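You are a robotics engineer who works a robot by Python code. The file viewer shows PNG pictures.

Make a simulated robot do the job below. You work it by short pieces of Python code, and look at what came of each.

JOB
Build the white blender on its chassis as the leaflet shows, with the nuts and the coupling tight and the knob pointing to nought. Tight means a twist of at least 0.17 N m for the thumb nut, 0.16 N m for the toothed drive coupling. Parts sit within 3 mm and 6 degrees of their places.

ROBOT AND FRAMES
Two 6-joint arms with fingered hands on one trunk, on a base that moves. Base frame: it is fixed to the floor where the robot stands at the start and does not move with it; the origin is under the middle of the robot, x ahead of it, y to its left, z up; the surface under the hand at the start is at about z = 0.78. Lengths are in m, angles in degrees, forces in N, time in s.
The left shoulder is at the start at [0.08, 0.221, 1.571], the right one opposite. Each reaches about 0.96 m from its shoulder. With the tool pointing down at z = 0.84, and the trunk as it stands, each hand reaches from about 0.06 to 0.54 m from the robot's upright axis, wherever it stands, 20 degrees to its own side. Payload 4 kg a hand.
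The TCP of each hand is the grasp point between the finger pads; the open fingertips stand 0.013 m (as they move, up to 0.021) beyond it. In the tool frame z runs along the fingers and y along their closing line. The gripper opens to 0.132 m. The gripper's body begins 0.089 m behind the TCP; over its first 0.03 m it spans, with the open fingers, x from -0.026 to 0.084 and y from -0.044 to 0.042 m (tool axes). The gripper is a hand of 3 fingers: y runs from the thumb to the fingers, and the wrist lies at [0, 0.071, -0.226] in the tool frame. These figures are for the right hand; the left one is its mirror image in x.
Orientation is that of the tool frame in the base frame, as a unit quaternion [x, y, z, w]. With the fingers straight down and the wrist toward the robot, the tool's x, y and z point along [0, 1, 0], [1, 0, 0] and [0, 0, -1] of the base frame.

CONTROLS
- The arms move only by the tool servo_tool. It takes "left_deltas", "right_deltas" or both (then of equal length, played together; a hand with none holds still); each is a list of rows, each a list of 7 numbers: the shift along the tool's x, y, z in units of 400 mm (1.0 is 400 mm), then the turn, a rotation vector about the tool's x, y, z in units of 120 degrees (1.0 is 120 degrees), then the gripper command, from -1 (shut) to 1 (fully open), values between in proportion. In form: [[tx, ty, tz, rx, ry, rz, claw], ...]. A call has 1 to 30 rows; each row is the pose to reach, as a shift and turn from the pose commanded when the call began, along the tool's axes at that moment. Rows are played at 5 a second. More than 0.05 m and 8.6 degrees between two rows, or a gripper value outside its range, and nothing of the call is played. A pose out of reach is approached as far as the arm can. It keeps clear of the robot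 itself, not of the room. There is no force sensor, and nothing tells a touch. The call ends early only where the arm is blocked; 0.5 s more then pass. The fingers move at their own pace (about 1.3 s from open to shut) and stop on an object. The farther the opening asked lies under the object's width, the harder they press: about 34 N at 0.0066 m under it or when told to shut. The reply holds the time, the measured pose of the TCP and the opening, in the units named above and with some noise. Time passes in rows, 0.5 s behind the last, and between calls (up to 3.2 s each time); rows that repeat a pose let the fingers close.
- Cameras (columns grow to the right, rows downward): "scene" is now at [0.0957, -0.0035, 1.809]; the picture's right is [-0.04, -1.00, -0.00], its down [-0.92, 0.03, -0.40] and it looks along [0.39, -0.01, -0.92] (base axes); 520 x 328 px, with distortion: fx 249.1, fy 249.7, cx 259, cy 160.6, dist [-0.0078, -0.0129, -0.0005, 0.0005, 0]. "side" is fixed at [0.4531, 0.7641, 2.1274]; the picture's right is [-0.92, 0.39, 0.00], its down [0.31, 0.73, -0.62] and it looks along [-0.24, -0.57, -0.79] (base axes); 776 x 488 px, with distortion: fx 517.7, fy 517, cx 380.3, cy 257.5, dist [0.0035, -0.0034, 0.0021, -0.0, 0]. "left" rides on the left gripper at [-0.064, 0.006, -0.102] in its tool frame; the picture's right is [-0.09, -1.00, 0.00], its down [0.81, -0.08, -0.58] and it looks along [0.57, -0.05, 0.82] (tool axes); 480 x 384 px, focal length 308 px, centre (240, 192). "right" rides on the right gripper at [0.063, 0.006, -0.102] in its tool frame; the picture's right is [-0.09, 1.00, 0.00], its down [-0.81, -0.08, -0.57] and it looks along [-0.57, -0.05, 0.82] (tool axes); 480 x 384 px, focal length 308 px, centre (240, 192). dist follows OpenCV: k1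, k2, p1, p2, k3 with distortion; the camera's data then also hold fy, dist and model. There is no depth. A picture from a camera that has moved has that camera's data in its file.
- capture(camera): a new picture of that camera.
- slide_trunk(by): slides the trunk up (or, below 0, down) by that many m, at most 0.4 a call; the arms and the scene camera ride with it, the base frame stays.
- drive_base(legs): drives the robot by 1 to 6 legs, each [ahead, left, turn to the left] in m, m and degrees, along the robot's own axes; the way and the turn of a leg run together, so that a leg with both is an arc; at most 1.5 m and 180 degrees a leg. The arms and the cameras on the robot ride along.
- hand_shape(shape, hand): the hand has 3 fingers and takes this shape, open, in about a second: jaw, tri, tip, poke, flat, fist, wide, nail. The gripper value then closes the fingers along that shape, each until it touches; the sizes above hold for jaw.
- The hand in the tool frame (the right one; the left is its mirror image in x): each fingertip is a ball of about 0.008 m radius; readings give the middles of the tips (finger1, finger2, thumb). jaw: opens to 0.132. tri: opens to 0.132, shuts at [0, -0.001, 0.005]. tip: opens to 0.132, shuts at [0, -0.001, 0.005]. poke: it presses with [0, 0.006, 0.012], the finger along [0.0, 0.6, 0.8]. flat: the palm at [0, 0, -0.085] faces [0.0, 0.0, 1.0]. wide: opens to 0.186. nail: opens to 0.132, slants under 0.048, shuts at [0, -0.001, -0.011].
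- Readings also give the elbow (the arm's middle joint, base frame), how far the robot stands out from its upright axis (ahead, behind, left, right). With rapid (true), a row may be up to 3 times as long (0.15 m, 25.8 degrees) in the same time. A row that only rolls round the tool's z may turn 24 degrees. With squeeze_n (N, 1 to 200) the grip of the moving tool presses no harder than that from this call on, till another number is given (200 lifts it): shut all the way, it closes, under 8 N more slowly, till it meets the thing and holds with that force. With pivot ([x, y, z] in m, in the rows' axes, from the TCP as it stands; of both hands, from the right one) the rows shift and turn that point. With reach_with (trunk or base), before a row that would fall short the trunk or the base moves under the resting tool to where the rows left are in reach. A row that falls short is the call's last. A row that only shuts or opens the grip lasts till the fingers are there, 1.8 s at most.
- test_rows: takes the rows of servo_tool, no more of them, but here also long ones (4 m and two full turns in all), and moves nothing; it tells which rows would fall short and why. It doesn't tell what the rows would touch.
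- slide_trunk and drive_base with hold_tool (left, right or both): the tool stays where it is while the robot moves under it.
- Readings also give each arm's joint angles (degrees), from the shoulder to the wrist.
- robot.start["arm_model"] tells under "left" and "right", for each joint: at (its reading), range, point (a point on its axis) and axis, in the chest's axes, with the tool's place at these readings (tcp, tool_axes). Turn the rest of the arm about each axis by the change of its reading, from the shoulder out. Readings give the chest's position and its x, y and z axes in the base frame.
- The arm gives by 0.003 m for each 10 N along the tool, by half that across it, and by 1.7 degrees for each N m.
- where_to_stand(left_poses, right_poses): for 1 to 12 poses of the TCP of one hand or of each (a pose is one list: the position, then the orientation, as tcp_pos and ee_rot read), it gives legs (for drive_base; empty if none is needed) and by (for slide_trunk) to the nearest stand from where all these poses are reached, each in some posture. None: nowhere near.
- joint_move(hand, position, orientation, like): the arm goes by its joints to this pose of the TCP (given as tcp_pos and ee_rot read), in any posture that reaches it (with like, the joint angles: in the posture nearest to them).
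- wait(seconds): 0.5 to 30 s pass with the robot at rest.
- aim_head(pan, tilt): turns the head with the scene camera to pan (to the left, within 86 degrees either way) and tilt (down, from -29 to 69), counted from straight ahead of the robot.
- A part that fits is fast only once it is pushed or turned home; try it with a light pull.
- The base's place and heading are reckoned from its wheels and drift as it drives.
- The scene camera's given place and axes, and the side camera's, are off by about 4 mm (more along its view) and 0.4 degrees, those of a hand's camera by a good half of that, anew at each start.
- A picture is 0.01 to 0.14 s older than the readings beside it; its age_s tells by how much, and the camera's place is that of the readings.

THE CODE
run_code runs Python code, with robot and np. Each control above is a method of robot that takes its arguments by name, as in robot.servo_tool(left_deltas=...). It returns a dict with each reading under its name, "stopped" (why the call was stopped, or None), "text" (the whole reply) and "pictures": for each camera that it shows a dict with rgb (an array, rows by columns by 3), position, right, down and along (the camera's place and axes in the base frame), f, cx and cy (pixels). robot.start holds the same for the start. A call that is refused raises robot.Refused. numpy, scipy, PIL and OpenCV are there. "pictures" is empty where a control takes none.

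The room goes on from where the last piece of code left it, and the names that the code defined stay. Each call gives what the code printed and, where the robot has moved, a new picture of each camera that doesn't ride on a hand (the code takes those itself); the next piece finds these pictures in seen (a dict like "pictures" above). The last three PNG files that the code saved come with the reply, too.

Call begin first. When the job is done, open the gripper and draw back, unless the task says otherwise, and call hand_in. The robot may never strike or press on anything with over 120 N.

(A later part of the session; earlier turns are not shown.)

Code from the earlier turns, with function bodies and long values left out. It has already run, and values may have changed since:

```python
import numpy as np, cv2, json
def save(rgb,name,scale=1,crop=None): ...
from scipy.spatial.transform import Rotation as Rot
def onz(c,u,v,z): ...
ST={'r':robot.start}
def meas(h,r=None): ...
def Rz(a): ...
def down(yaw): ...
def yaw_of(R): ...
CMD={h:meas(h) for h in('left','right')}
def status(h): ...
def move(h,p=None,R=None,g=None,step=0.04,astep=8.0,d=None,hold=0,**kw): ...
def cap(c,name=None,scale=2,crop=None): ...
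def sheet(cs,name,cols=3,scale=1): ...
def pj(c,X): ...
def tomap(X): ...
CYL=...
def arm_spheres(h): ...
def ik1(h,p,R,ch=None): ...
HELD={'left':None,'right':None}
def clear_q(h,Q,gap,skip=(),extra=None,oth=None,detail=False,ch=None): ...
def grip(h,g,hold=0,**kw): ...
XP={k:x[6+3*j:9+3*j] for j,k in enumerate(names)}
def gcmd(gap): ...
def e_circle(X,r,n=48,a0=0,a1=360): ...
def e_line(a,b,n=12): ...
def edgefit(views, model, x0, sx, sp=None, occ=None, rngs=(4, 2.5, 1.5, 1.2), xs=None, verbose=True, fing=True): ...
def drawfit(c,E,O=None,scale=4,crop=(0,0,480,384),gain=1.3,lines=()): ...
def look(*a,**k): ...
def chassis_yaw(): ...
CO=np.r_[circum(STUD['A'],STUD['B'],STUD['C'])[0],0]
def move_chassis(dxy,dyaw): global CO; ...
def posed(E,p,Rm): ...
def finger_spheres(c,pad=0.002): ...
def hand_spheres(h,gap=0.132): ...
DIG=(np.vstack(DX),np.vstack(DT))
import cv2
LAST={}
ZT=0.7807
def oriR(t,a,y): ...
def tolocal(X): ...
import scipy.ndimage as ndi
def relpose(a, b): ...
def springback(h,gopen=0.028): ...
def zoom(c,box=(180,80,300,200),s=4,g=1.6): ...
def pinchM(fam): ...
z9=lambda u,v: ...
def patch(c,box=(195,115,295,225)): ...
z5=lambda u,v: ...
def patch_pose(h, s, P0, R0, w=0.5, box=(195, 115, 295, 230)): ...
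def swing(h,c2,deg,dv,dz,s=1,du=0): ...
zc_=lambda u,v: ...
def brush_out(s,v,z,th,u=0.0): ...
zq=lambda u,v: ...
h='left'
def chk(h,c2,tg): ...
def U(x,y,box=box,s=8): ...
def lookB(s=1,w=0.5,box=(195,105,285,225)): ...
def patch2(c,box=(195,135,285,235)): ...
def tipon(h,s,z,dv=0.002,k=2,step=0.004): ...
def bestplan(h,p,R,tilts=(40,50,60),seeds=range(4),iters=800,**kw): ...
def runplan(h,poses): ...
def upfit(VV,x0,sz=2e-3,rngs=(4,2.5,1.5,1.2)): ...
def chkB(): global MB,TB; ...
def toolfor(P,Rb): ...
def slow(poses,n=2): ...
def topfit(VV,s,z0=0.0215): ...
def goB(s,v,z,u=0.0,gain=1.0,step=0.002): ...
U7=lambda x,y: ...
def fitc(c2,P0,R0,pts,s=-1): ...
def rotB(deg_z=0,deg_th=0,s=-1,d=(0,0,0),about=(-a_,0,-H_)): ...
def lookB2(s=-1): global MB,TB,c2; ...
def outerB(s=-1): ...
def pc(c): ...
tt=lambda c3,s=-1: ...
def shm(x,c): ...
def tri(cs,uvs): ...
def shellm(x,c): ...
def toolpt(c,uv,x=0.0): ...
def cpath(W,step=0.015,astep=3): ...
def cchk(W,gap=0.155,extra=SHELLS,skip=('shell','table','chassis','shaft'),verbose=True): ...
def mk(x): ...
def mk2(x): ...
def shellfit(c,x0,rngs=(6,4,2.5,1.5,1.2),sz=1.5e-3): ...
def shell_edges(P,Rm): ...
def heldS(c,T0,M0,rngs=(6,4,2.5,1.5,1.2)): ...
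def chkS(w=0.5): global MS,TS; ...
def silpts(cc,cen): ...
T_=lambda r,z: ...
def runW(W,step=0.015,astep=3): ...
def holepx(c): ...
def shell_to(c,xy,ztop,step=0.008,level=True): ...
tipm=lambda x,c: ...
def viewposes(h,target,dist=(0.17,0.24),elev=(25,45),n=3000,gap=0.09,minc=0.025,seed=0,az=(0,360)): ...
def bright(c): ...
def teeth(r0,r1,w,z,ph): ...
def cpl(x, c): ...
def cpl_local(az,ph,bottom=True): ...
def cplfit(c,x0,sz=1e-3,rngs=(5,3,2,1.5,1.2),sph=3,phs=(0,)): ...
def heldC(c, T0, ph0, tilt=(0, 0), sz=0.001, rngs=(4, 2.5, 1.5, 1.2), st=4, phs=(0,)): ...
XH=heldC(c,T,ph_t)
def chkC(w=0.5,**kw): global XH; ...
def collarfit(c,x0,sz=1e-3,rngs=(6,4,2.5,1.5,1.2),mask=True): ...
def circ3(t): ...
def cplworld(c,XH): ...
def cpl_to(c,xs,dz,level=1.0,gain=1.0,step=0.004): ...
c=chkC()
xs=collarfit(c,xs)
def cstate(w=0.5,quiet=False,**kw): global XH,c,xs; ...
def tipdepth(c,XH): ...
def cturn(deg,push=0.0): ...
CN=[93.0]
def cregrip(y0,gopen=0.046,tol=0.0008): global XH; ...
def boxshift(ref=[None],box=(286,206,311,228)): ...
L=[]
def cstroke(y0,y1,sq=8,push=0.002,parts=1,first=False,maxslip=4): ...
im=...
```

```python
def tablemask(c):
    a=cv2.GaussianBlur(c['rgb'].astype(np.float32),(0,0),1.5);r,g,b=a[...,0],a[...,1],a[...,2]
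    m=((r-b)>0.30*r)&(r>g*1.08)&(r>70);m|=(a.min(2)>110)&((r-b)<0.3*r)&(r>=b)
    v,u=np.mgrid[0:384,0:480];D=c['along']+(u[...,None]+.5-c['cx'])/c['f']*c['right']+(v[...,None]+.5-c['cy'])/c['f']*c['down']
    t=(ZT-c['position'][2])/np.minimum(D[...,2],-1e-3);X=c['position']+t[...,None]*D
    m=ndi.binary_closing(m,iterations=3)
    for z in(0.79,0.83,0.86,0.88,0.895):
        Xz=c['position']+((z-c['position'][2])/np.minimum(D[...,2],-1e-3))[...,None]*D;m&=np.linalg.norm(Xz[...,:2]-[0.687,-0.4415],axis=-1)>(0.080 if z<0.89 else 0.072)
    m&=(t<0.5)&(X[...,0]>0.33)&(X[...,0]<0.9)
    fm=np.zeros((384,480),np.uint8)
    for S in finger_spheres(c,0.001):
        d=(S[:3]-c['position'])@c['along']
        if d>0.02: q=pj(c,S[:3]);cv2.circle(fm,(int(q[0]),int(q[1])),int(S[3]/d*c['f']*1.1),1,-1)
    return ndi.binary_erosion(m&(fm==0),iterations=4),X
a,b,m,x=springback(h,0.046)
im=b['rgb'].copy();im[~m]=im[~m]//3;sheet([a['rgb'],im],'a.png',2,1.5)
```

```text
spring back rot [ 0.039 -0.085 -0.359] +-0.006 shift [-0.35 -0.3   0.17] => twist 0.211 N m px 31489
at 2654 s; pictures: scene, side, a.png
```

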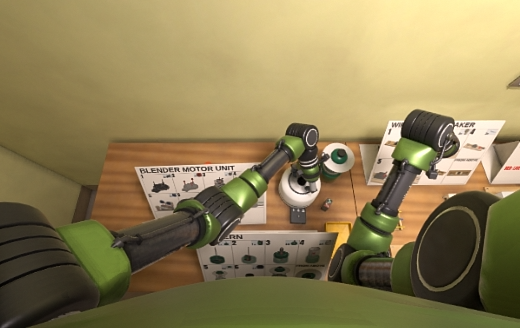

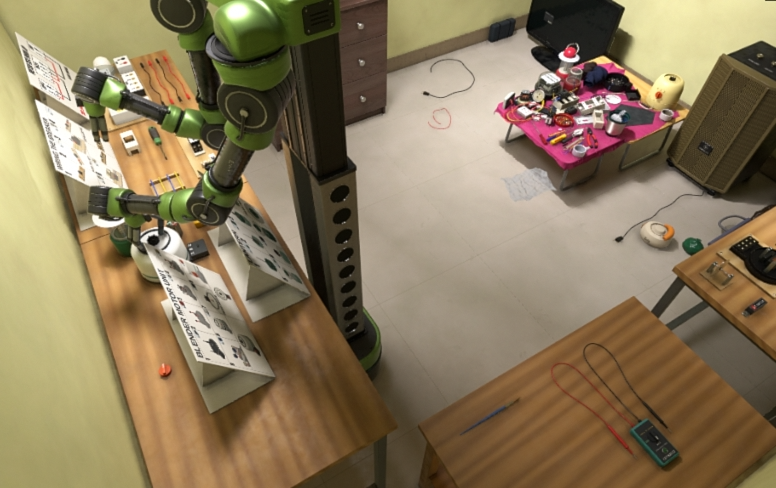

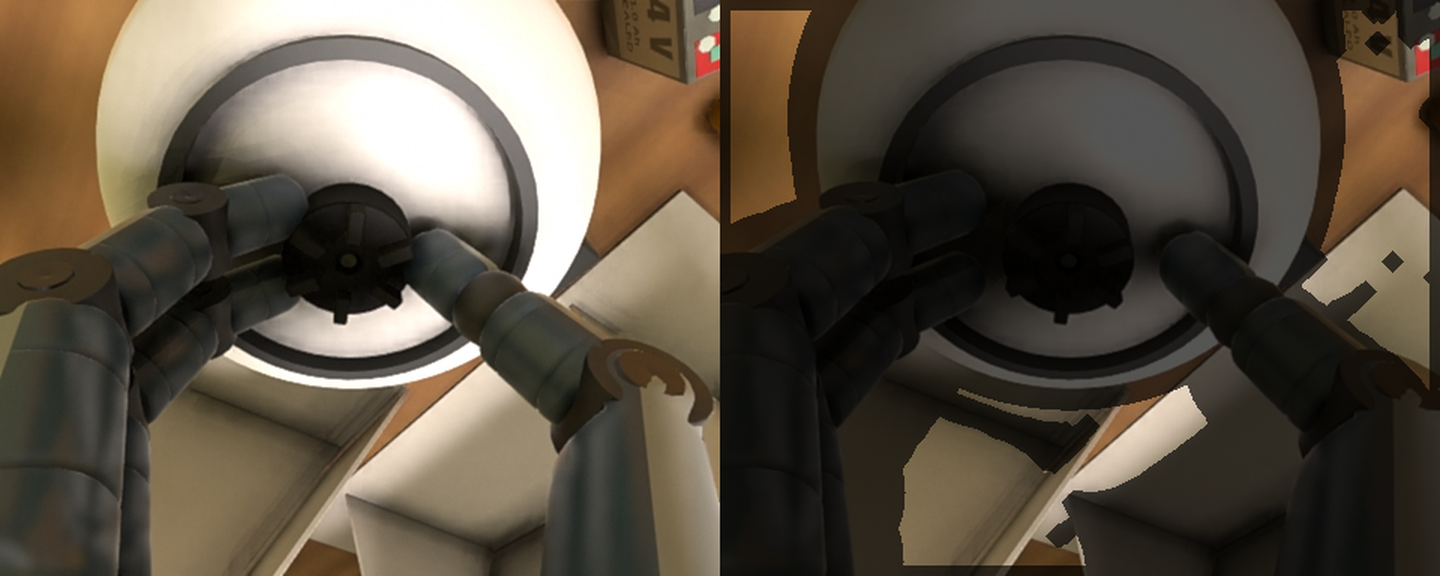

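```python
TGT=np.array([0.0,0.0015,0.0026])
im,s=cstroke(100,58,sq=13,push=0.0006,parts=6,maxslip=9)
a,b,m,x=springback(h,0.046)
cstate(st=0.7,phs=(0,10,-10));print(boxshift())
sheet([im,LAST['im']],'a.png',2)
```

```text
free: bottom [-1.1 -0.2 -0.3] ph 3.3 n 153 tip depth 1.1 (157) T [-0.2  1.7  2.5] xs [ 687.  -440.4  898.6]
  yaw 93 slip 6.8 bottom -0.2 lag 0.21 T [-0.1  1.4  2.3] gap 0.0285 box [-0.09 -0.06] 126
  yaw 86 slip 13.2 bottom -0.2 lag 0.22 T [-0.5  1.8  1.9] gap 0.0275 box [-0.09 -0.06] 119
stop
spring back rot [-0.012 -0.024 -0.235] +-0.005 shift [ 0.17 -0.83  0.43] => twist 0.138 N m px 24708
yaw 86 T [-0.3  2.6  2.1 66.6 -1.2 -0.2] n 135 bottom [-1.1  0.  -0.2] ax [-0.4 -1. ] ph 2.7 err [-2.1  0.  -2.3] xs [ 686.7 -440.9  897.5] gap 0.0456
[-0.07 -0.05  1.    1.  ]
at 2666 s; pictures: scene, side, a.png
```

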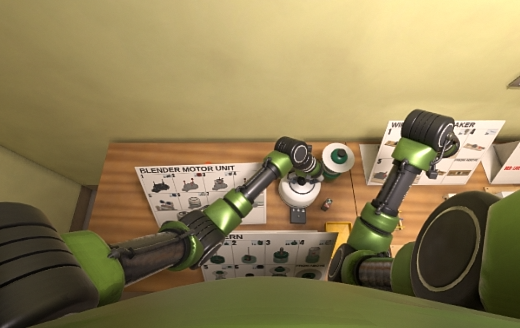

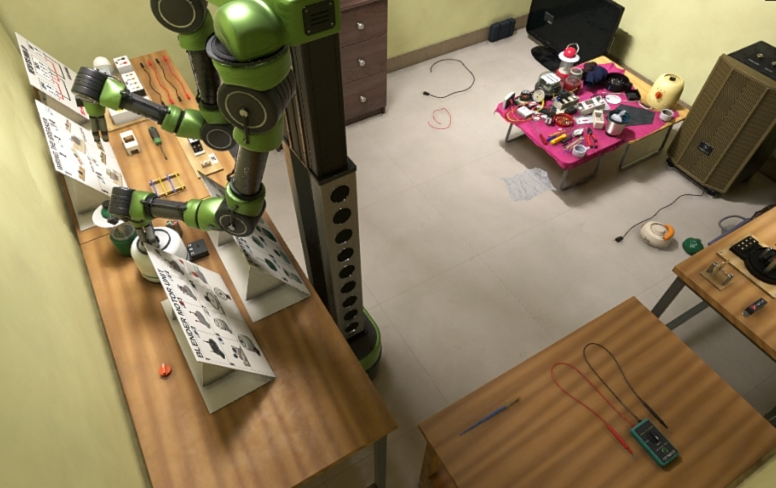

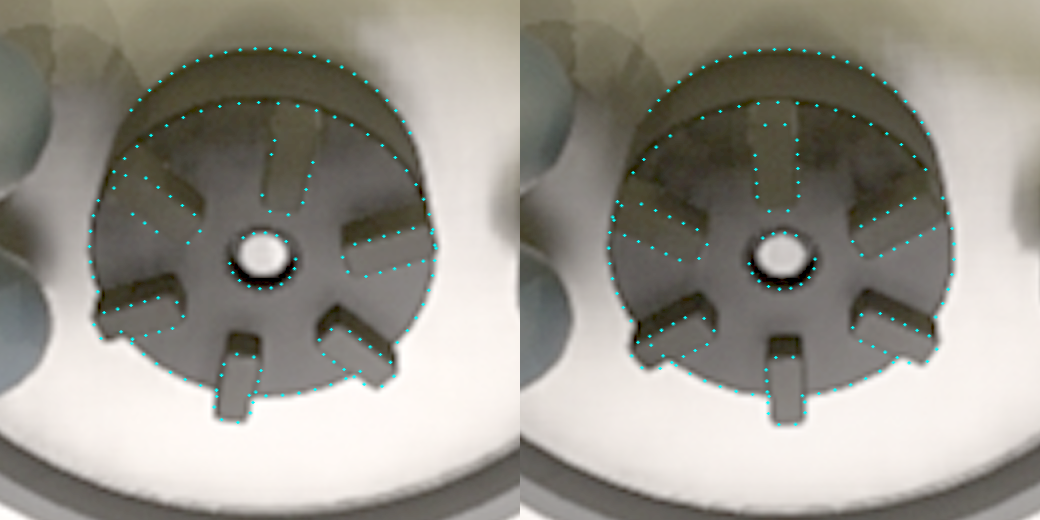

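```python
TGT=np.array([0.0,0.0015,0.0014])
im,s=cstroke(100,70,sq=22,push=0.0,parts=6,maxslip=9);print(np.round(c['tips']*1000,1).tolist())
a,b,m,x=springback(h,0.046)
cstate(st=0.7,phs=(0,10,-10));print(boxshift())
sheet([im,zoom(a,(170,110,300,240),4,2.2),LAST['im']],'a.png',3)
```

```text
free: bottom [-1.1 -0.2 -0.2] ph 3.2 n 149 tip depth 0.9 (161) T [0.2 2.  1.7] xs [ 687.6 -440.5  898.4]
  yaw 95 slip 4.4 bottom -0.2 lag 0.50 T [0.1 1.9 1. ] gap 0.0281 box [-0.07 -0.07] 128
  yaw 90 slip 9.8 bottom -0.1 lag 0.11 T [-0.4  1.8  0.8] gap 0.0277 box [-0.04 -0.04] 120
stop
[[-11.8, 21.0, 4.7], [11.6, 19.7, 6.2], [0.5, -20.9, 3.3]]
spring back rot [-0.054 -0.048 -0.269] +-0.007 shift [1.   0.16 1.38] => twist 0.158 N m px 25311
yaw 90 T [ 0.5  1.5  2.1 63.1 -0.5 -0.6] n 141 bottom [-1.1 -0.  -0.2] ax [-0.8 -0.7] ph 3.0 err [-0.7  0.4 -1. ] xs [ 687.2 -441.2  898.4] gap 0.0452
[-0.07 -0.05  1.    1.  ]
at 2675 s; pictures: scene, side, a.png
```

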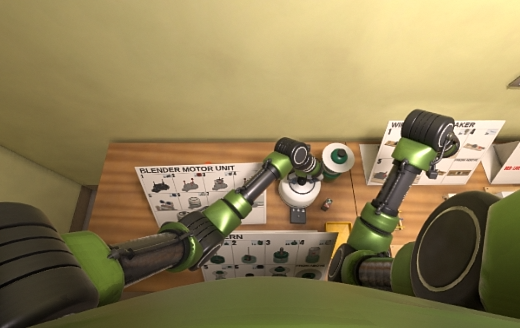

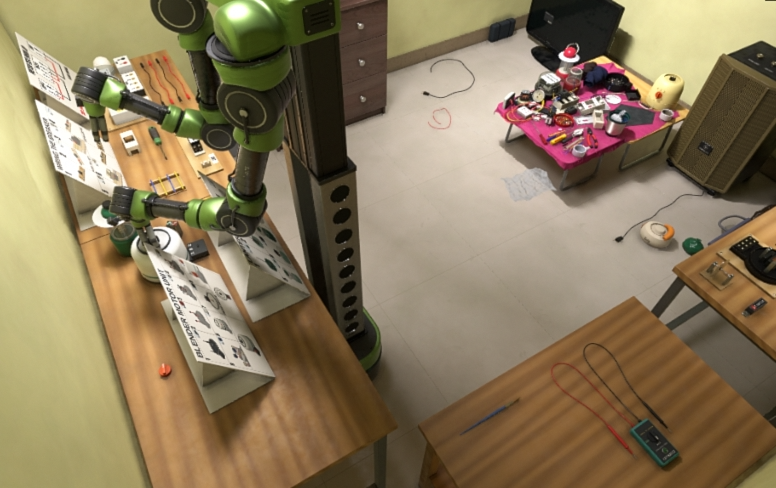

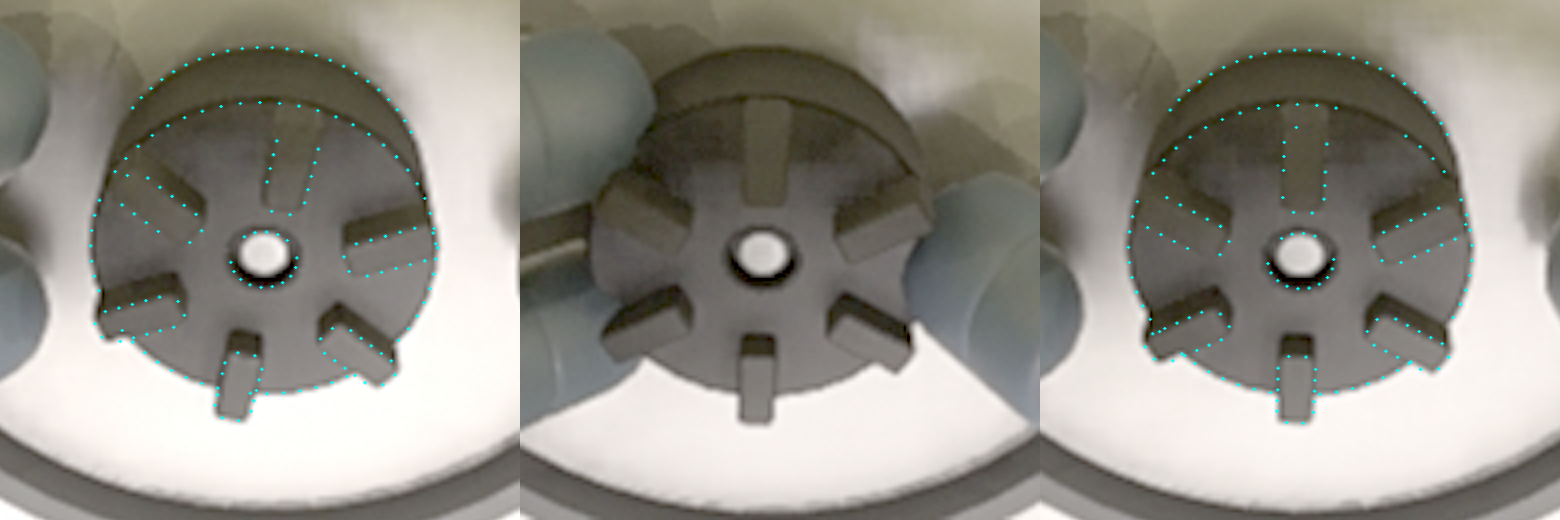

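```python
cregrip(60)
r=grip(h,-1,hold=6,squeeze_n=22);print(r['left_finger_gap'],r['left_fingertips'])
cstate(st=1);ph0=XH[3];c0=c
for j in range(2):
    cturn(-5);CN[0]+=5;cstate(w=0,st=1,phs=(0,5),quiet=True);sl=(XH[3]-ph0+30)%60-30;b=boxshift()
    x,sd,m=relpose(c0,c) if False else (None,None,None)
    print('  yaw %.0f slip %.1f lag %.2f'%(yaw_of(CMD[h][1]),sl,np.degrees(Rot.from_matrix(meas(h)[1]@CMD[h][1].T).as_rotvec()[2])),'T',np.round(XH[:3]*1000,1),'gap',ST['r'][h+'_finger_gap'],'box',b[:2],LAST['n'])
    if abs(b[0])>0.5: break
print(np.round(c['tips']*1000,1).tolist())
a,b,m,x=springback(h,0.046)
cstate(st=0.7,phs=(0,10,-10));print(boxshift())
sheet([zoom(a,(170,110,300,240),4,2.2),LAST['im']],'a.png',2)
```

```text
free: bottom [-1.1  0.2 -0.3] ph 3.2 n 129 tip depth 1.0 (60) T [0.1 2.1 1.5] xs [ 687.  -441.9  898.2]
0.027 [[-0.0113, 0.021, 0.0055], [0.0114, 0.0209, 0.0046], [0.0, -0.0211, 0.0028]]
yaw 60 T [ 0.1  2.2  0.9 33.4  0.1 -1.4] n 116 bottom [-1.1  0.2 -0.4] ax [-1.1  0.6] ph 3.5 err [-1.5 -0.2 -3. ] xs [ 686.7 -441.5  897.8] gap 0.027
  yaw 55 slip 4.6 lag 0.09 T [-0.2  1.8  0.9] gap 0.0269 box [-0.04 -0.05] 116
  yaw 50 slip 9.1 lag 0.38 T [-0.8  1.7  0.4] gap 0.027 box [-0.08 -0.05] 114
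[[-11.3, 21.0, 5.5], [11.6, 18.6, 3.8], [0.7, -19.8, 3.2]]
spring back rot [-0.139 -0.006 -0.338] +-0.005 shift [ 0.9  -0.04  1.47] => twist 0.199 N m px 22700
yaw 50 T [-0.2  1.   1.7 43.3 -0.7 -1.1] n 128 bottom [-0.9  0.4 -0.3] ax [-1.3  0.3] ph 3.1 err [-0.7  1.  -2.6] xs [ 686.9 -441.6  897.4] gap 0.0461
[-0.08 -0.06  0.99  1.  ]
at 2686 s; pictures: scene, side, a.png
```

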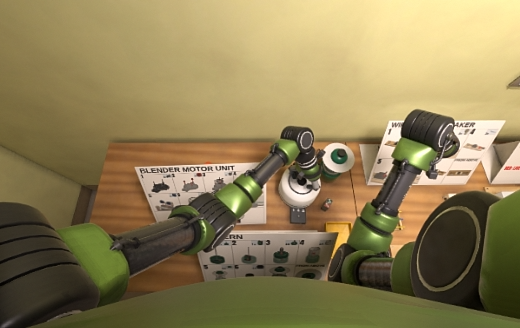

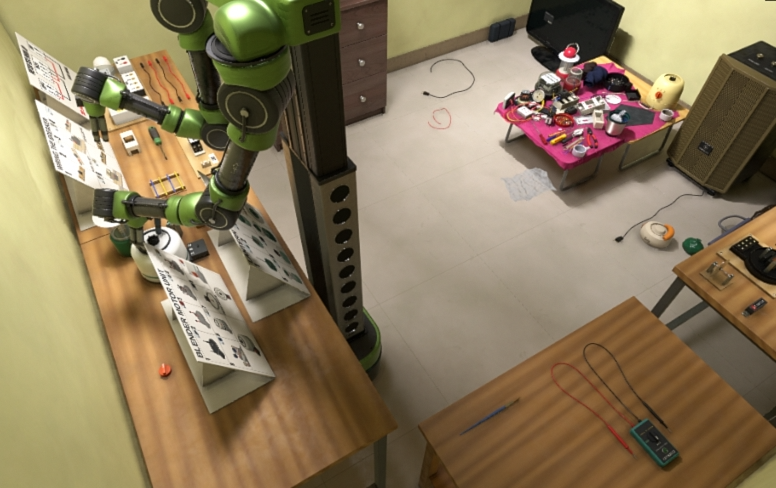

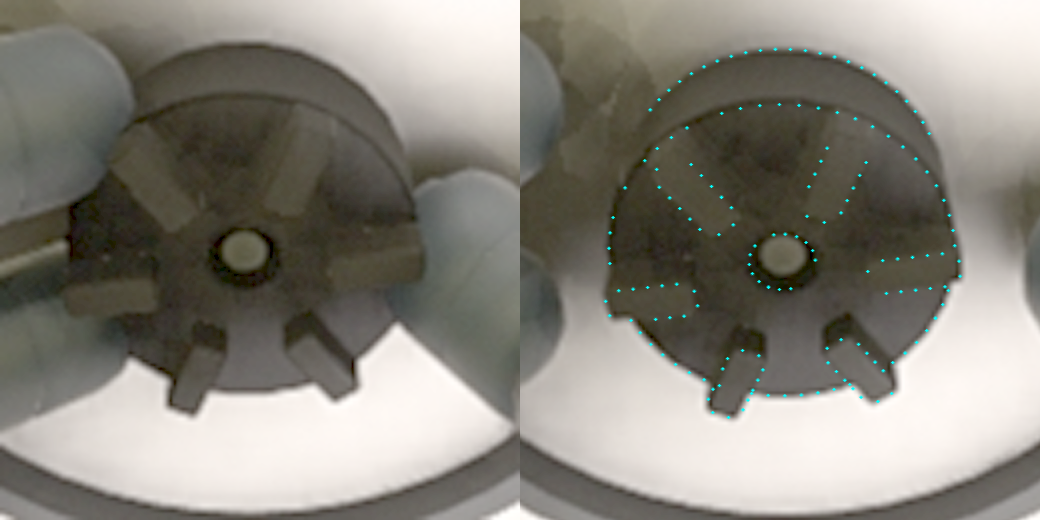

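```python
TGT=np.array([0.0,0.0018,0.0024])
cregrip(100)
r=grip(h,-1,hold=6,squeeze_n=200);print(r['left_finger_gap'],r['left_fingertips'])
cstate(st=1);ph0=XH[3];c0=c
for j in range(2):
    cturn(-6);CN[0]+=6;cstate(w=0,st=1,phs=(0,5),quiet=True);sl=(XH[3]-ph0+30)%60-30;b=boxshift()
    print('  yaw %.0f slip %.1f lag %.2f'%(yaw_of(CMD[h][1]),sl,np.degrees(Rot.from_matrix(meas(h)[1]@CMD[h][1].T).as_rotvec()[2])),'T',np.round(XH[:3]*1000,1),'gap',ST['r'][h+'_finger_gap'],'box',b[:2],LAST['n'])
    if abs(b[0])>0.5: break
print(np.round(c['tips']*1000,1).tolist())
a,b,m,x=springback(h,0.046)
cstate(st=0.7,phs=(0,10,-10));print(boxshift())
sheet([zoom(a,(170,110,300,240),4,2.2),LAST['im']],'a.png',2)
```

```text
free: bottom [-1.  -0.2 -0.1] ph 3.2 n 151 tip depth 1.0 (174) T [-0.   2.   2.4] xs [ 687.9 -441.2  897.7]
0.0273 [[-0.0121, 0.0209, 0.0051], [0.012, 0.0208, 0.0053], [0.0003, -0.0196, 0.0029]]
yaw 100 T [ 0.4  2.8  1.6 53.3  0.1 -0.7] n 127 bottom [-1.1 -0.2 -0.3] ax [-1.  -0.3] ph 3.3 err [-0.4 -0.6 -2.7] xs [ 687.3 -441.4  897.5] gap 0.0273
  yaw 94 slip 5.5 lag 0.24 T [-0.2  2.7  1.5] gap 0.0273 box [-0.05 -0.05] 119
  yaw 88 slip 10.2 lag 0.17 T [-1.   2.4  1.2] gap 0.0272 box [-0.07 -0.04] 123
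[[-12.1, 20.9, 5.1], [11.8, 20.4, 5.3], [-0.3, -19.2, 4.3]]
spring back rot [-0.099  0.03  -0.446] +-0.007 shift [ 0.18 -0.06  0.76] => twist 0.262 N m px 25603
yaw 88 T [-0.8  2.7  1.9 64.  -0.8 -0.5] n 143 bottom [-1.   0.1 -0.1] ax [-0.7 -1. ] ph 1.8 err [-1.3 -0.1 -1.8] xs [ 687.5 -441.   897.9] gap 0.0453
[-0.09 -0.05  0.99  1.  ]
at 2698 s; pictures: scene, side, a.png
```

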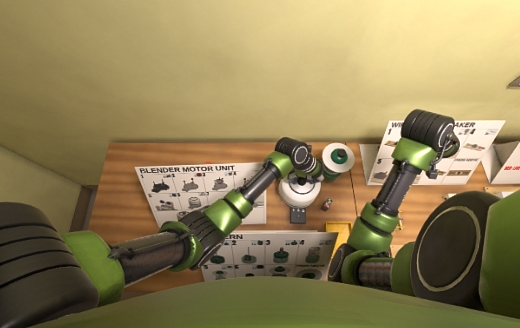

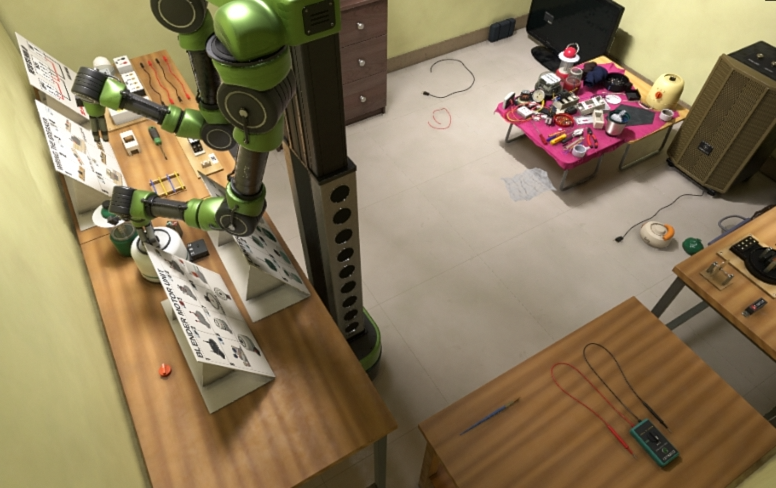

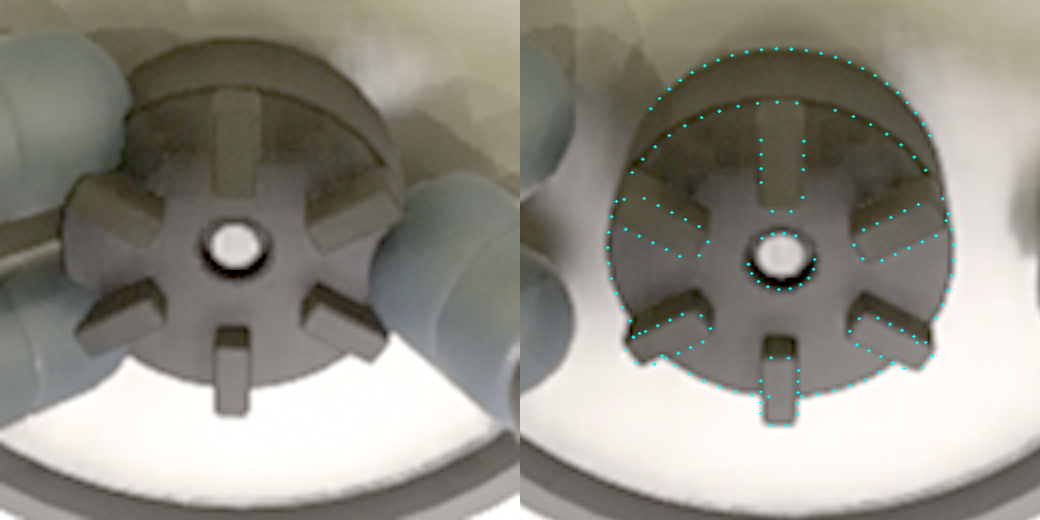

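```python
TGT=np.array([0.0,0.0022,0.0032])
cregrip(100)
r=grip(h,-1,hold=4,squeeze_n=200)
cstate(st=1);ph0=XH[3]
cturn(-14);CN[0]+=14
a,b,m,x=springback(h,0.046)
print(np.round(a['tips']*1000,1).tolist(),np.round(heldC(a,XH[:3],XH[3]+12,st=1,phs=(0,-6))*[1e3,1e3,1e3,1,1,1],1))
XH[3]+=12;cstate(st=0.7,phs=(0,10,-10));print(boxshift())
```

```text
free: bottom [-1.  -0.2 -0.2] ph 2.3 n 155 tip depth 0.9 (150) T [-0.3  1.9  4. ] xs [ 687.  -441.2  898.2]
yaw 100 T [ 0.4  2.5  2.8 52.2 -0.5 -1. ] n 122 bottom [-1.1 -0.2 -0.3] ax [-1.  -0.6] ph 2.2 err [-1.4 -0.1 -1.8] xs [ 686.3 -441.3  898.7] gap 0.0275
spring back rot [-0.173 -0.111 -0.38 ] +-0.007 shift [ 1.63 -0.21  1.88] => twist 0.223 N m px 24736
[[-12.5, 21.5, 5.0], [12.4, 20.2, 5.2], [0.4, -20.1, 1.3]] [-1.1  2.2  2.5 64.1 -0.6 -0.6]
yaw 86 T [ 0.7  2.7  4.3 64.5 -0.9 -1. ] n 144 bottom [-1.1  0.1 -0.3] ax [-1.  -0.6] ph 0.5 err [-1.7 -0.6 -1.5] xs [ 685.8 -441.9  897.5] gap 0.0465
[-0.68  0.01  0.87  1.  ]
at 2706 s; pictures: scene, side
```

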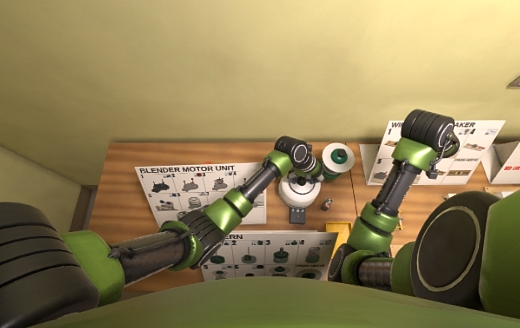

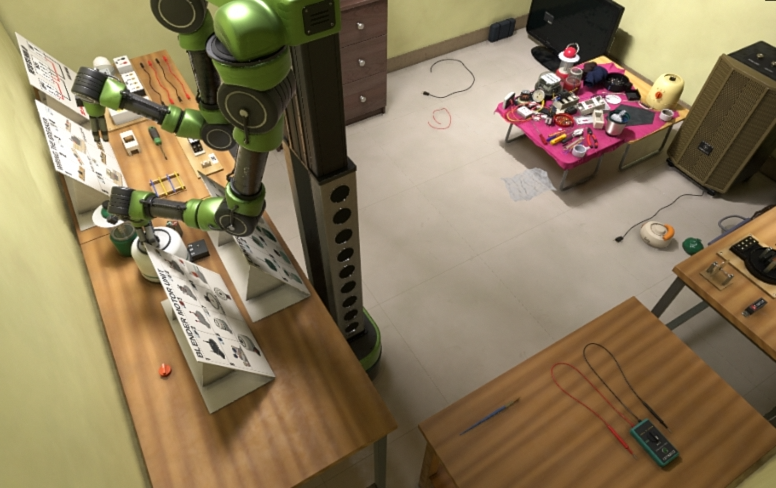

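```python
HELD[h]=None
move(h,d=(0,0,0.04),step=0.012,verbose=False)
CYL['shaft']=(CYL['shaft'][0],0.017,0.916)
print(XP['K'],XP['Z'],tolocal(XP['K']),tolocal(XP['Z']),CO)
move_chassis(np.array([0.0,-0.0027]),-1.2)
def shell_clear(h,p,R,gap):
    H=hand_spheres(h,gap);X=H[:,:3]@R.T+p;r=np.linalg.norm(X[:,:2]-CO[:2],axis=1);z=X[:,2]
    a=r-0.058;b=z-0.880;d=np.hypot(np.maximum(a,0),np.maximum(b,0))-0.0195
    return np.minimum(d,np.hypot(np.maximum(r-0.05,0),np.maximum(z-0.905,0)))-H[:,3]
for hh in ('left','right'):
    print(hh);o=arm_spheres('right') if hh=='left' else None
    for yw in range(0,360,15):
        R=down(yw);p=np.r_[XP['K'][:2],0.830];q,m=ik1(hh,p,R)
        print(yw,round(float(m)),clear_q(hh,q[None],0.03,('chassis','shaft','box','table'),None,o,True),'shell',round(float(shell_clear(hh,p,R,0.03).min()),3),np.round(q))
```

```text
[ 0.5723 -0.4479  0.8204] [ 0.5968 -0.4458  0.8115] [-0.1149 -0.0001  0.8204] [-0.0904  0.0001  0.8115] [ 0.6869 -0.4387  0.    ]
chassis [ 0.6869 -0.4414] yaw 3.35
left
0 17 (0.014, 'fixed', (0, 23)) shell -0.021 [-56.  21.   0.  48.  28. -98.  44.]
15 22 (0.018, 'fixed', (0, 24)) shell -0.023 [-55.  18.   0.  53.  34. -93.  56.]
30 29 (0.028, 'fixed', (0, 24)) shell -0.021 [-54.  14.   0.  58.  39. -86.  67.]
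45 37 (0.04, 'fixed', (0, 24)) shell -0.015 [-53.  11.   0.  63.  41. -78.  79.]
60 46 (0.034, 'fixed', (0, 39)) shell -0.005 [-54.   7.   0.  67.  42. -69.  91.]
75 52 (0.026, 'fixed', (0, 40)) shell 0.006 [-55.   5.   0.  71.  40. -59. 105.]
90 50 (0.017, 'fixed', (0, 42)) shell 0.009 [-57.   2.   0.  74.  35. -50. 121.]
105 30 (0.004, 'fixed', (0, 42)) shell 0.009 [-59.   1.   0.  76.  24. -41. 142.]
120 4 (-0.007, 'fixed', (0, 43)) shell 0.012 [-62.  -0.   0.  76.   8. -37. 168.]
135 9 (-0.018, 'fixed', (0, 31)) shell -0.001 [ -65.   -0.    0.   76.  -11.  -37. -163.]
150 35 (-0.03, 'fixed', (0, 31)) shell -0.013 [ -67.    1.    0.   75.  -27.  -43. -137.]
165 37 (-0.04, 'fixed', (0, 31)) shell -0.022 [ -70.    3.    0.   73.  -36.  -52. -117.]
180 36 (-0.042, 'fixed', (0, 31)) shell -0.026 [ -71.    5.    0.   70.  -40.  -61. -102.]
195 35 (-0.044, 'fixed', (0, 31)) shell -0.025 [-72.   8.   0.  66. -42. -71. -89.]
210 35 (-0.038, 'fixed', (0, 31)) shell -0.018 [-72.  11.   0.  62. -41. -80. -77.]
225 28 (-0.03, 'fixed', (0, 31)) shell -0.007 [-72.  15.   0.  57. -38. -87. -65.]
240 21 (-0.018, 'fixed', (0, 31)) shell 0.006 [-71.  18.   0.  52. -33. -94. -53.]
255 16 (-0.001, 'fixed', (0, 31)) shell 0.019 [-69.  21.   0.  48. -27. -99. -41.]
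270 13 (0.003, 'fixed', (0, 34)) shell 0.021 [ -68.   24.    0.   43.  -20. -102.  -29.]
285 11 (0.011, 'fixed', (0, 34)) shell 0.012 [ -66.   26.    0.   40.  -12. -104.  -17.]
300 10 (0.027, 'fixed', (0, 34)) shell -0.0 [ -64.   27.    0.   38.   -3. -105.   -5.]
315 10 (0.04, 'fixed', (0, 21)) shell -0.011 [ -62.   27.    0.   38.    5. -105.    7.]
330 11 (0.028, 'fixed', (0, 23)) shell -0.019 [ -60.   26.    0.   40.   14. -104.   19.]
345 13 (0.018, 'fixed', (0, 23)) shell -0.023 [ -58.   24.    0.   44.   21. -102.   32.]
right
0 1 (0.014, 'fixed', (0, 23)) shell -0.021 [ -10.  -14.    0.   90.   13. -114.   20.]
15 -1 (0.018, 'fixed', (0, 23)) shell -0.023 [ -14.  -13.    0.   89.    6. -116.    8.]
30 -1 (0.021, 'fixed', (0, 40)) shell -0.021 [ -18.  -13.    0.   89.   -2. -116.   -4.]
45 0 (0.02, 'fixed', (0, 40)) shell -0.015 [ -22.  -13.    0.   89.  -10. -115.  -16.]
60 3 (0.017, 'fixed', (0, 41)) shell -0.005 [ -25.  -14.    0.   90.  -18. -112.  -27.]
75 7 (0.011, 'fixed', (0, 41)) shell 0.006 [ -29.  -16.    0.   91.  -24. -108.  -38.]
90 13 (0.002, 'fixed', (0, 42)) shell 0.018 [ -32.  -18.    0.   93.  -30. -102.  -49.]
105 20 (-0.007, 'fixed', (0, 42)) shell 0.025 [-34. -20.   0.  94. -35. -95. -59.]
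120 28 (-0.014, 'fixed', (0, 43)) shell 0.012 [-36. -22.   0.  96. -38. -87. -68.]
135 38 (-0.025, 'fixed', (0, 43)) shell -0.001 [-37. -25.   0.  98. -41. -77. -78.]
150 39 (-0.03, 'fixed', (0, 31)) shell -0.013 [-36. -27.   0.  99. -42. -67. -89.]
165 36 (-0.04, 'fixed', (0, 31)) shell -0.022 [ -34.  -30.    0.  100.  -42.  -55. -103.]
180 35 (-0.041, 'fixed', (0, 31)) shell -0.026 [ -29.  -31.    0.  101.  -36.  -42. -121.]
195 21 (-0.043, 'fixed', (0, 31)) shell -0.025 [ -22.  -33.    0.  102.  -20.  -32. -151.]
210 5 (-0.037, 'fixed', (0, 31)) shell -0.018 [-14. -33.   0. 102.   9. -30. 167.]
225 34 (-0.03, 'fixed', (0, 31)) shell -0.007 [ -7. -32.   0. 102.  31. -38. 131.]
240 36 (-0.026, 'fixed', (0, 43)) shell 0.006 [ -1. -30.   0. 101.  40. -50. 109.]
255 38 (-0.017, 'fixed', (0, 43)) shell 0.011 [  2. -28.   0. 100.  42. -62.  94.]
270 40 (-0.007, 'fixed', (0, 42)) shell 0.009 [  3. -26.   0.  98.  42. -73.  83.]
285 32 (-0.001, 'fixed', (0, 42)) shell 0.009 [  3. -23.   0.  97.  40. -83.  72.]
300 23 (0.009, 'fixed', (0, 41)) shell -0.0 [  2. -21.   0.  95.  36. -92.  63.]
315 16 (0.013, 'fixed', (0, 41)) shell -0.011 [ -0. -18.   0.  93.  32. -99.  53.]
330 9 (0.018, 'fixed', (0, 41)) shell -0.019 [  -3.  -16.    0.   92.   27. -106.   42.]
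345 5 (0.018, 'fixed', (0, 23)) shell -0.023 [  -7.  -15.    0.   90.   20. -110.   32.]
at 2707 s; pictures: scene, side
```

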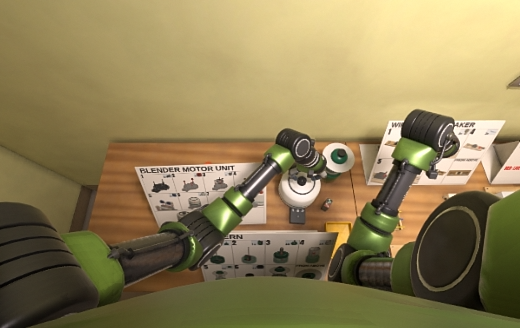

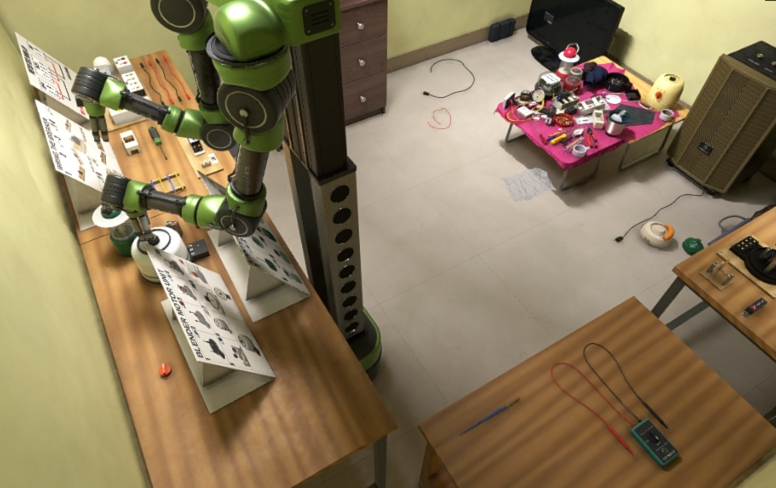

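```python
oth=arm_spheres('right');res=[]
for t in (0,4,8,12,16):
    for a in (0,30,60,90,120,240,270,300,330):
        R=oriR(t,a+chassis_yaw(),270+chassis_yaw());cl=[]
        for z in (0.828,0.85):
            p=np.r_[XP['K'][:2],z];q,m=ik1(h,p,R);cl+=[clear_q(h,q[None],0.02,('chassis','shaft','box','table'),None,oth)[0],shell_clear(h,p,R,0.02).min(),m*0.002]
        res.append((min(cl),t,a,np.round(cl,3)))
        if t==0: break
for r_ in sorted(res,key=lambda t:-t[0])[:8]: print(r_)
res=[]
for t in (0,4,8,12,16):
    for a in range(0,360,30):
        R=oriR(t,a+chassis_yaw(),90+chassis_yaw());cl=[]
        for z in (0.828,0.85):
            p=np.r_[XP['K'][:2],z];q,m=ik1(h,p,R);cl+=[clear_q(h,q[None],0.02,('chassis','shaft','box','table'),None,oth)[0],shell_clear(h,p,R,0.02).min(),m*0.002]
        res.append((min(cl),t,a,np.round(cl,3)))
        if t==0: break
for r_ in sorted(res,key=lambda t:-t[0])[:5]: print(r_)
```

```text
(np.float64(0.013583802243405262), 8, 0, array([0.02 , 0.014, 0.029, 0.025, 0.015, 0.015]))
(np.float64(0.013253312697216165), 8, 30, array([0.017, 0.013, 0.028, 0.022, 0.015, 0.017]))
(np.float64(0.012471734137257886), 12, 60, array([0.017, 0.012, 0.031, 0.022, 0.015, 0.022]))
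(np.float64(0.011248182713985443), 4, 0, array([0.011, 0.017, 0.027, 0.017, 0.017, 0.015]))
(np.float64(0.011184353590011596), 8, 60, array([0.011, 0.015, 0.029, 0.016, 0.016, 0.019]))
(np.float64(0.011066094249486923), 4, 330, array([0.011, 0.018, 0.027, 0.016, 0.018, 0.014]))
(np.float64(0.009991429954767227), 16, 90, array([0.01 , 0.016, 0.039, 0.014, 0.017, 0.031]))
(np.float64(0.009832775543103816), 12, 0, array([0.028, 0.01 , 0.015, 0.034, 0.013, 0.017]))
(np.float64(0.00951381154282891), 4, 240, array([0.01 , 0.01 , 0.084, 0.022, 0.018, 0.08 ]))
(np.float64(0.007155456270525738), 4, 270, array([0.016, 0.007, 0.085, 0.027, 0.018, 0.08 ]))
(np.float64(0.006999999999999916), 0, 0, array([0.013, 0.007, 0.094, 0.023, 0.018, 0.088]))
(np.float64(0.006783990029849883), 8, 270, array([0.017, 0.007, 0.076, 0.028, 0.018, 0.072]))
(np.float64(0.006327533314966851), 4, 90, array([0.009, 0.006, 0.103, 0.019, 0.018, 0.098]))
at 2707 s; pictures: none, as the robot has not moved
```

```python
cm=tuple(tomap(CO)[:2])
CYL['chassis']=(cm,0.0775,0.866);CYL['sh2']=(cm,0.0735,0.883);CYL['sh3']=(cm,0.068,0.893);CYL['sh4']=(cm,0.060,0.898);CYL['sh5']=(cm,0.05,0.905);CYL['shaft']=(cm,0.017,0.916)
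CYL['batt']=(tuple(tomap(np.array([0.629,-0.555,0.8]))[:2]),0.025,0.85)
RK=oriR(8,chassis_yaw(),270+chassis_yaw())
grip(h,gcmd(0.03),hold=0)
for z in (0.85,0.86,0.87,0.88):
    p=np.r_[XP['K'][:2],z];q,m=ik1(h,p,RK);print(z,round(float(m),1),clear_q(h,q[None],0.03,(),None,oth,True))
poses=bestplan(h,np.r_[XP['K'][:2],0.86],RK,tilts=(30,45),seeds=range(4),iters=600,minc=0.02)
print([np.round(x[0],2).tolist() for x in poses[::2]])
```

```text
0.85 7.7 (0.015, 'box', (0, 9))
0.86 5.1 (0.019, 'chassis', (0, 10))
0.87 2.8 (0.02, 'chassis', (0, 10))
0.88 0.6 (0.021, 'chassis', (0, 9))
plan left: 26 rows, clear (0.019, 'chassis', (163, 10)) goal q [ -64.   25.    0.   47.  -15. -110.  -35.] max tilt 20
[[0.7, -0.45, 0.96], [0.72, -0.47, 0.98], [0.74, -0.49, 1.0], [0.76, -0.51, 1.02], [0.73, -0.55, 1.01], [0.7, -0.57, 1.0], [0.68, -0.58, 0.98], [0.66, -0.57, 0.96], [0.64, -0.56, 0.94], [0.63, -0.55, 0.93], [0.61, -0.53, 0.91], [0.59, -0.51, 0.9], [0.58, -0.47, 0.88]]
at 2708 s; pictures: scene, side
```

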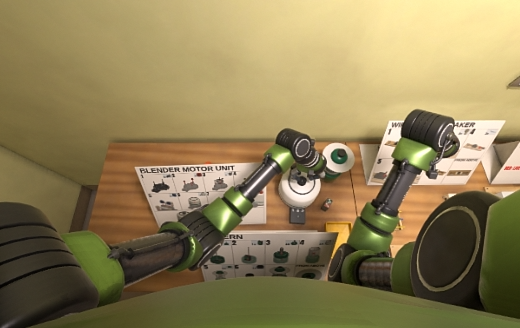

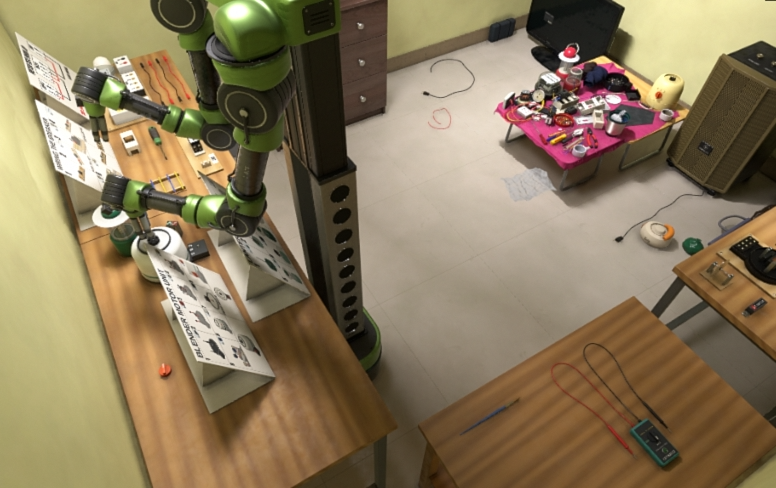

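```python
runplan(h,slow(poses));print(status(h))
c=look(h,w=0.5);save(c['rgb'],'a.png',2);u,v=pj(c,XP['K']).astype(int);save(zoom(c,(u-80,v-75,u+80,v+75),6,2.2),'b.png');cbx=c
```

```text
left t=2722.0 p=[ 0.5704 -0.4491  0.857 ] yaw=-86.4 err_mm=[-1.8 -0.9 -3. ] rot_err=[0.  0.  0.2] gap=0.0294 q=[-64.7, 24.8, 0.0, 47.0, -14.5, -109.9, -33.7]
at 2722 s; pictures: scene, side, a.png, b.png
```

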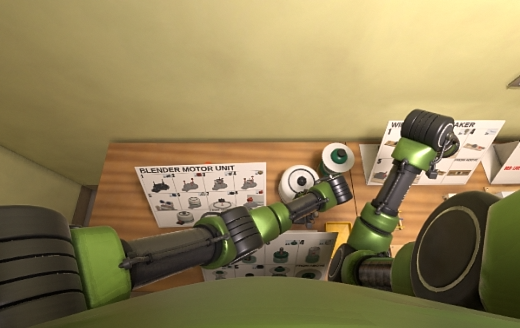

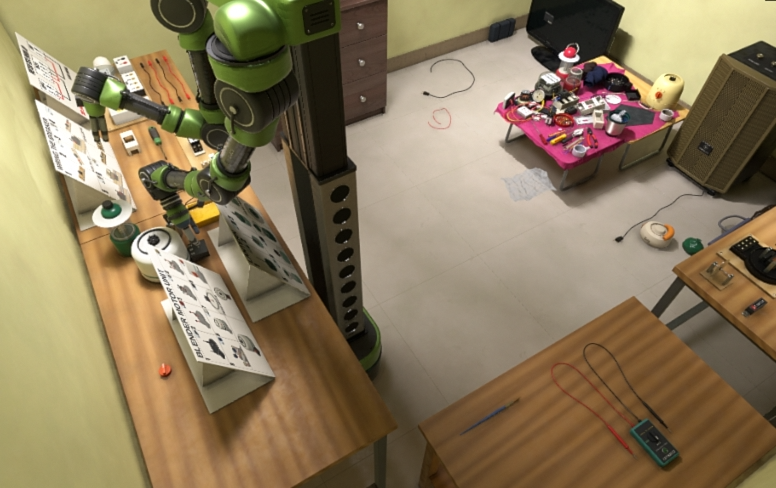

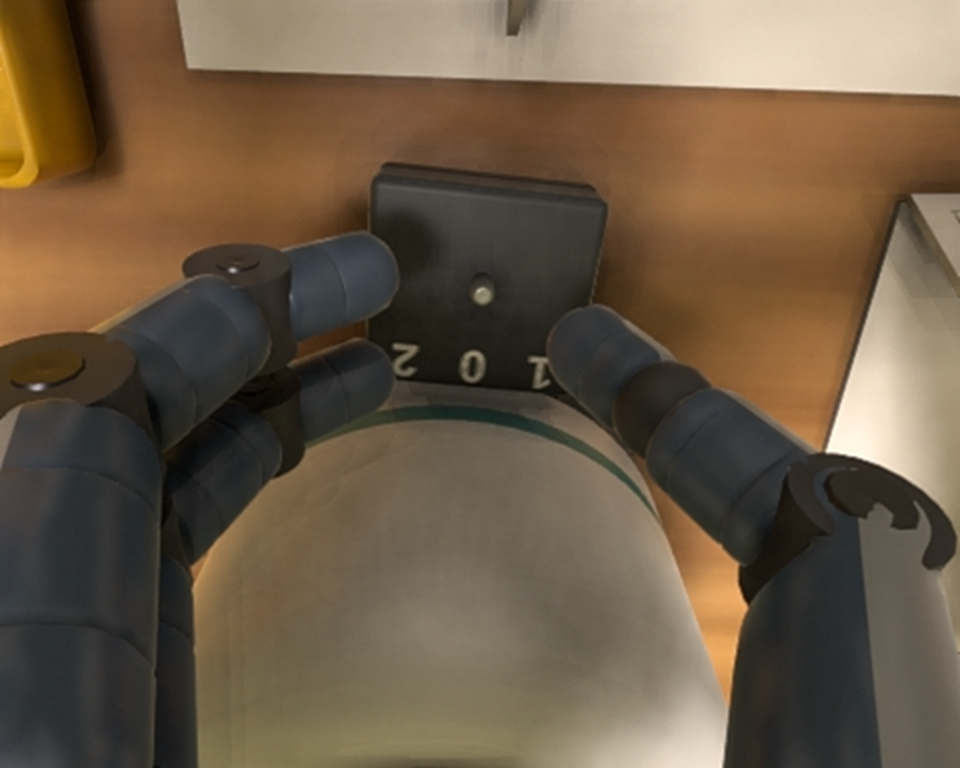

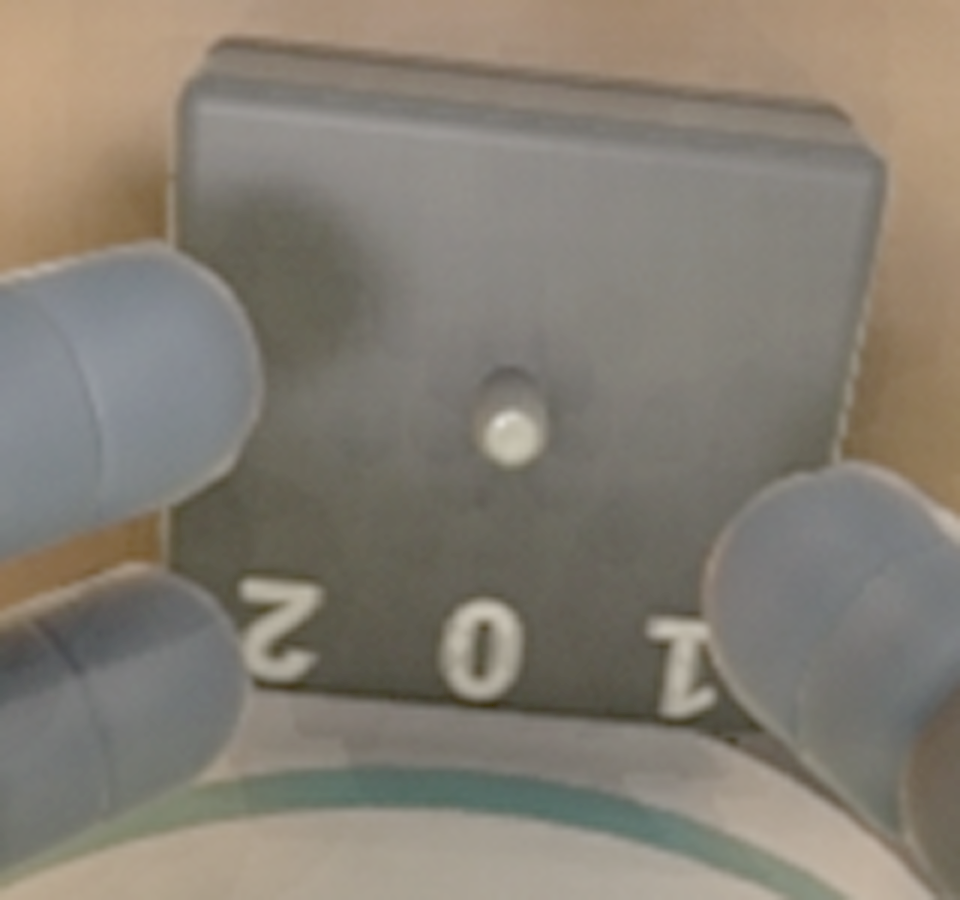

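```python
VK=[cbx]
grip(h,gcmd(0.044),hold=0)
for dz in (-0.010,-0.010):
    q,m=ik1(h,CMD[h][0]+[0,0,dz],RK);print(clear_q(h,q[None],0.044,('box','table'),None,oth,True))
    move(h,d=(0,0,dz),step=0.005,verbose=False);VK.append(look(h,w=0.5))
print(DIG[0][:2],len(DIG[0]),tolocal(XP['Z']))
def boxm(pose,D):
    # origin: the shaft's axis; x toward the 0
    zt,rt,uf,zf,hw,zs,ub,uz,ra,rb=D
    a=np.radians(np.arange(0,360,20));O0=(np.c_[uz+ra*np.cos(a),rb*np.sin(a),0*a+0.8118],np.c_[-ra*np.sin(a),rb*np.cos(a),0*a]/0.004)
    E=[e_circle((0,0,zt),rt,14),e_line((uf,-0.024,zf),(uf,0.024,zf),30),e_line((-0.019,hw,zs),(0.02,hw,zs),24),e_line((-0.019,-hw,zs),(0.02,-hw,zs),24),e_line((ub,-0.022,0.7835),(ub,0.022,0.7835),30),O0]
    return posed(E,np.r_[pose[:2],0],Rz(pose[2]))
c=VK[0];K0=onz(c,u-80+510/6,v-75+437/6,0.8204);print(K0)
D0=np.array([0.8204,0.0022,-0.0245,0.810,0.0295,0.810,-0.0245,0.0245,0.0052,0.0036])
x,cs,O,sd=edgefit(VK,lambda x,c:boxm(x[:3],x[3:]),np.r_[K0[:2],chassis_yaw(),D0],np.r_[1e-3,1e-3,1.5,5e-4,3e-4,2e-3,5e-4,1e-3,5e-4,2e-3,1e-3,5e-4,5e-4],sp=(0.6,0.1),rngs=(4,2.5,1.5,1.2));print(np.round(x,4));BXP=x[:3];BXD=x[3:]
sheet([drawfit(cc,boxm(BXP,BXD),o,4,(160,70,330,240),2.0) for cc,o in zip(cs,O)],'a.png',3,0.85)
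```

```text
(0.019, 'chassis', (0, 11))
(0.018, 'chassis', (0, 12))
[[-0.0871  0.0002  0.8118]
 [-0.0878 -0.0009  0.8118]] 78 [-0.0904  0.0001  0.8115]
[ 0.5706 -0.446   0.8204]
edges 330 mad px 0.10 dpose 
[ 0.5708 -0.4462  3.2574  0.8208  0.0021 -0.0242  0.81    0.03    0.8095 -0.0236  0.0237  0.005   0.0035]
at 2726 s; pictures: scene, side, a.png
```

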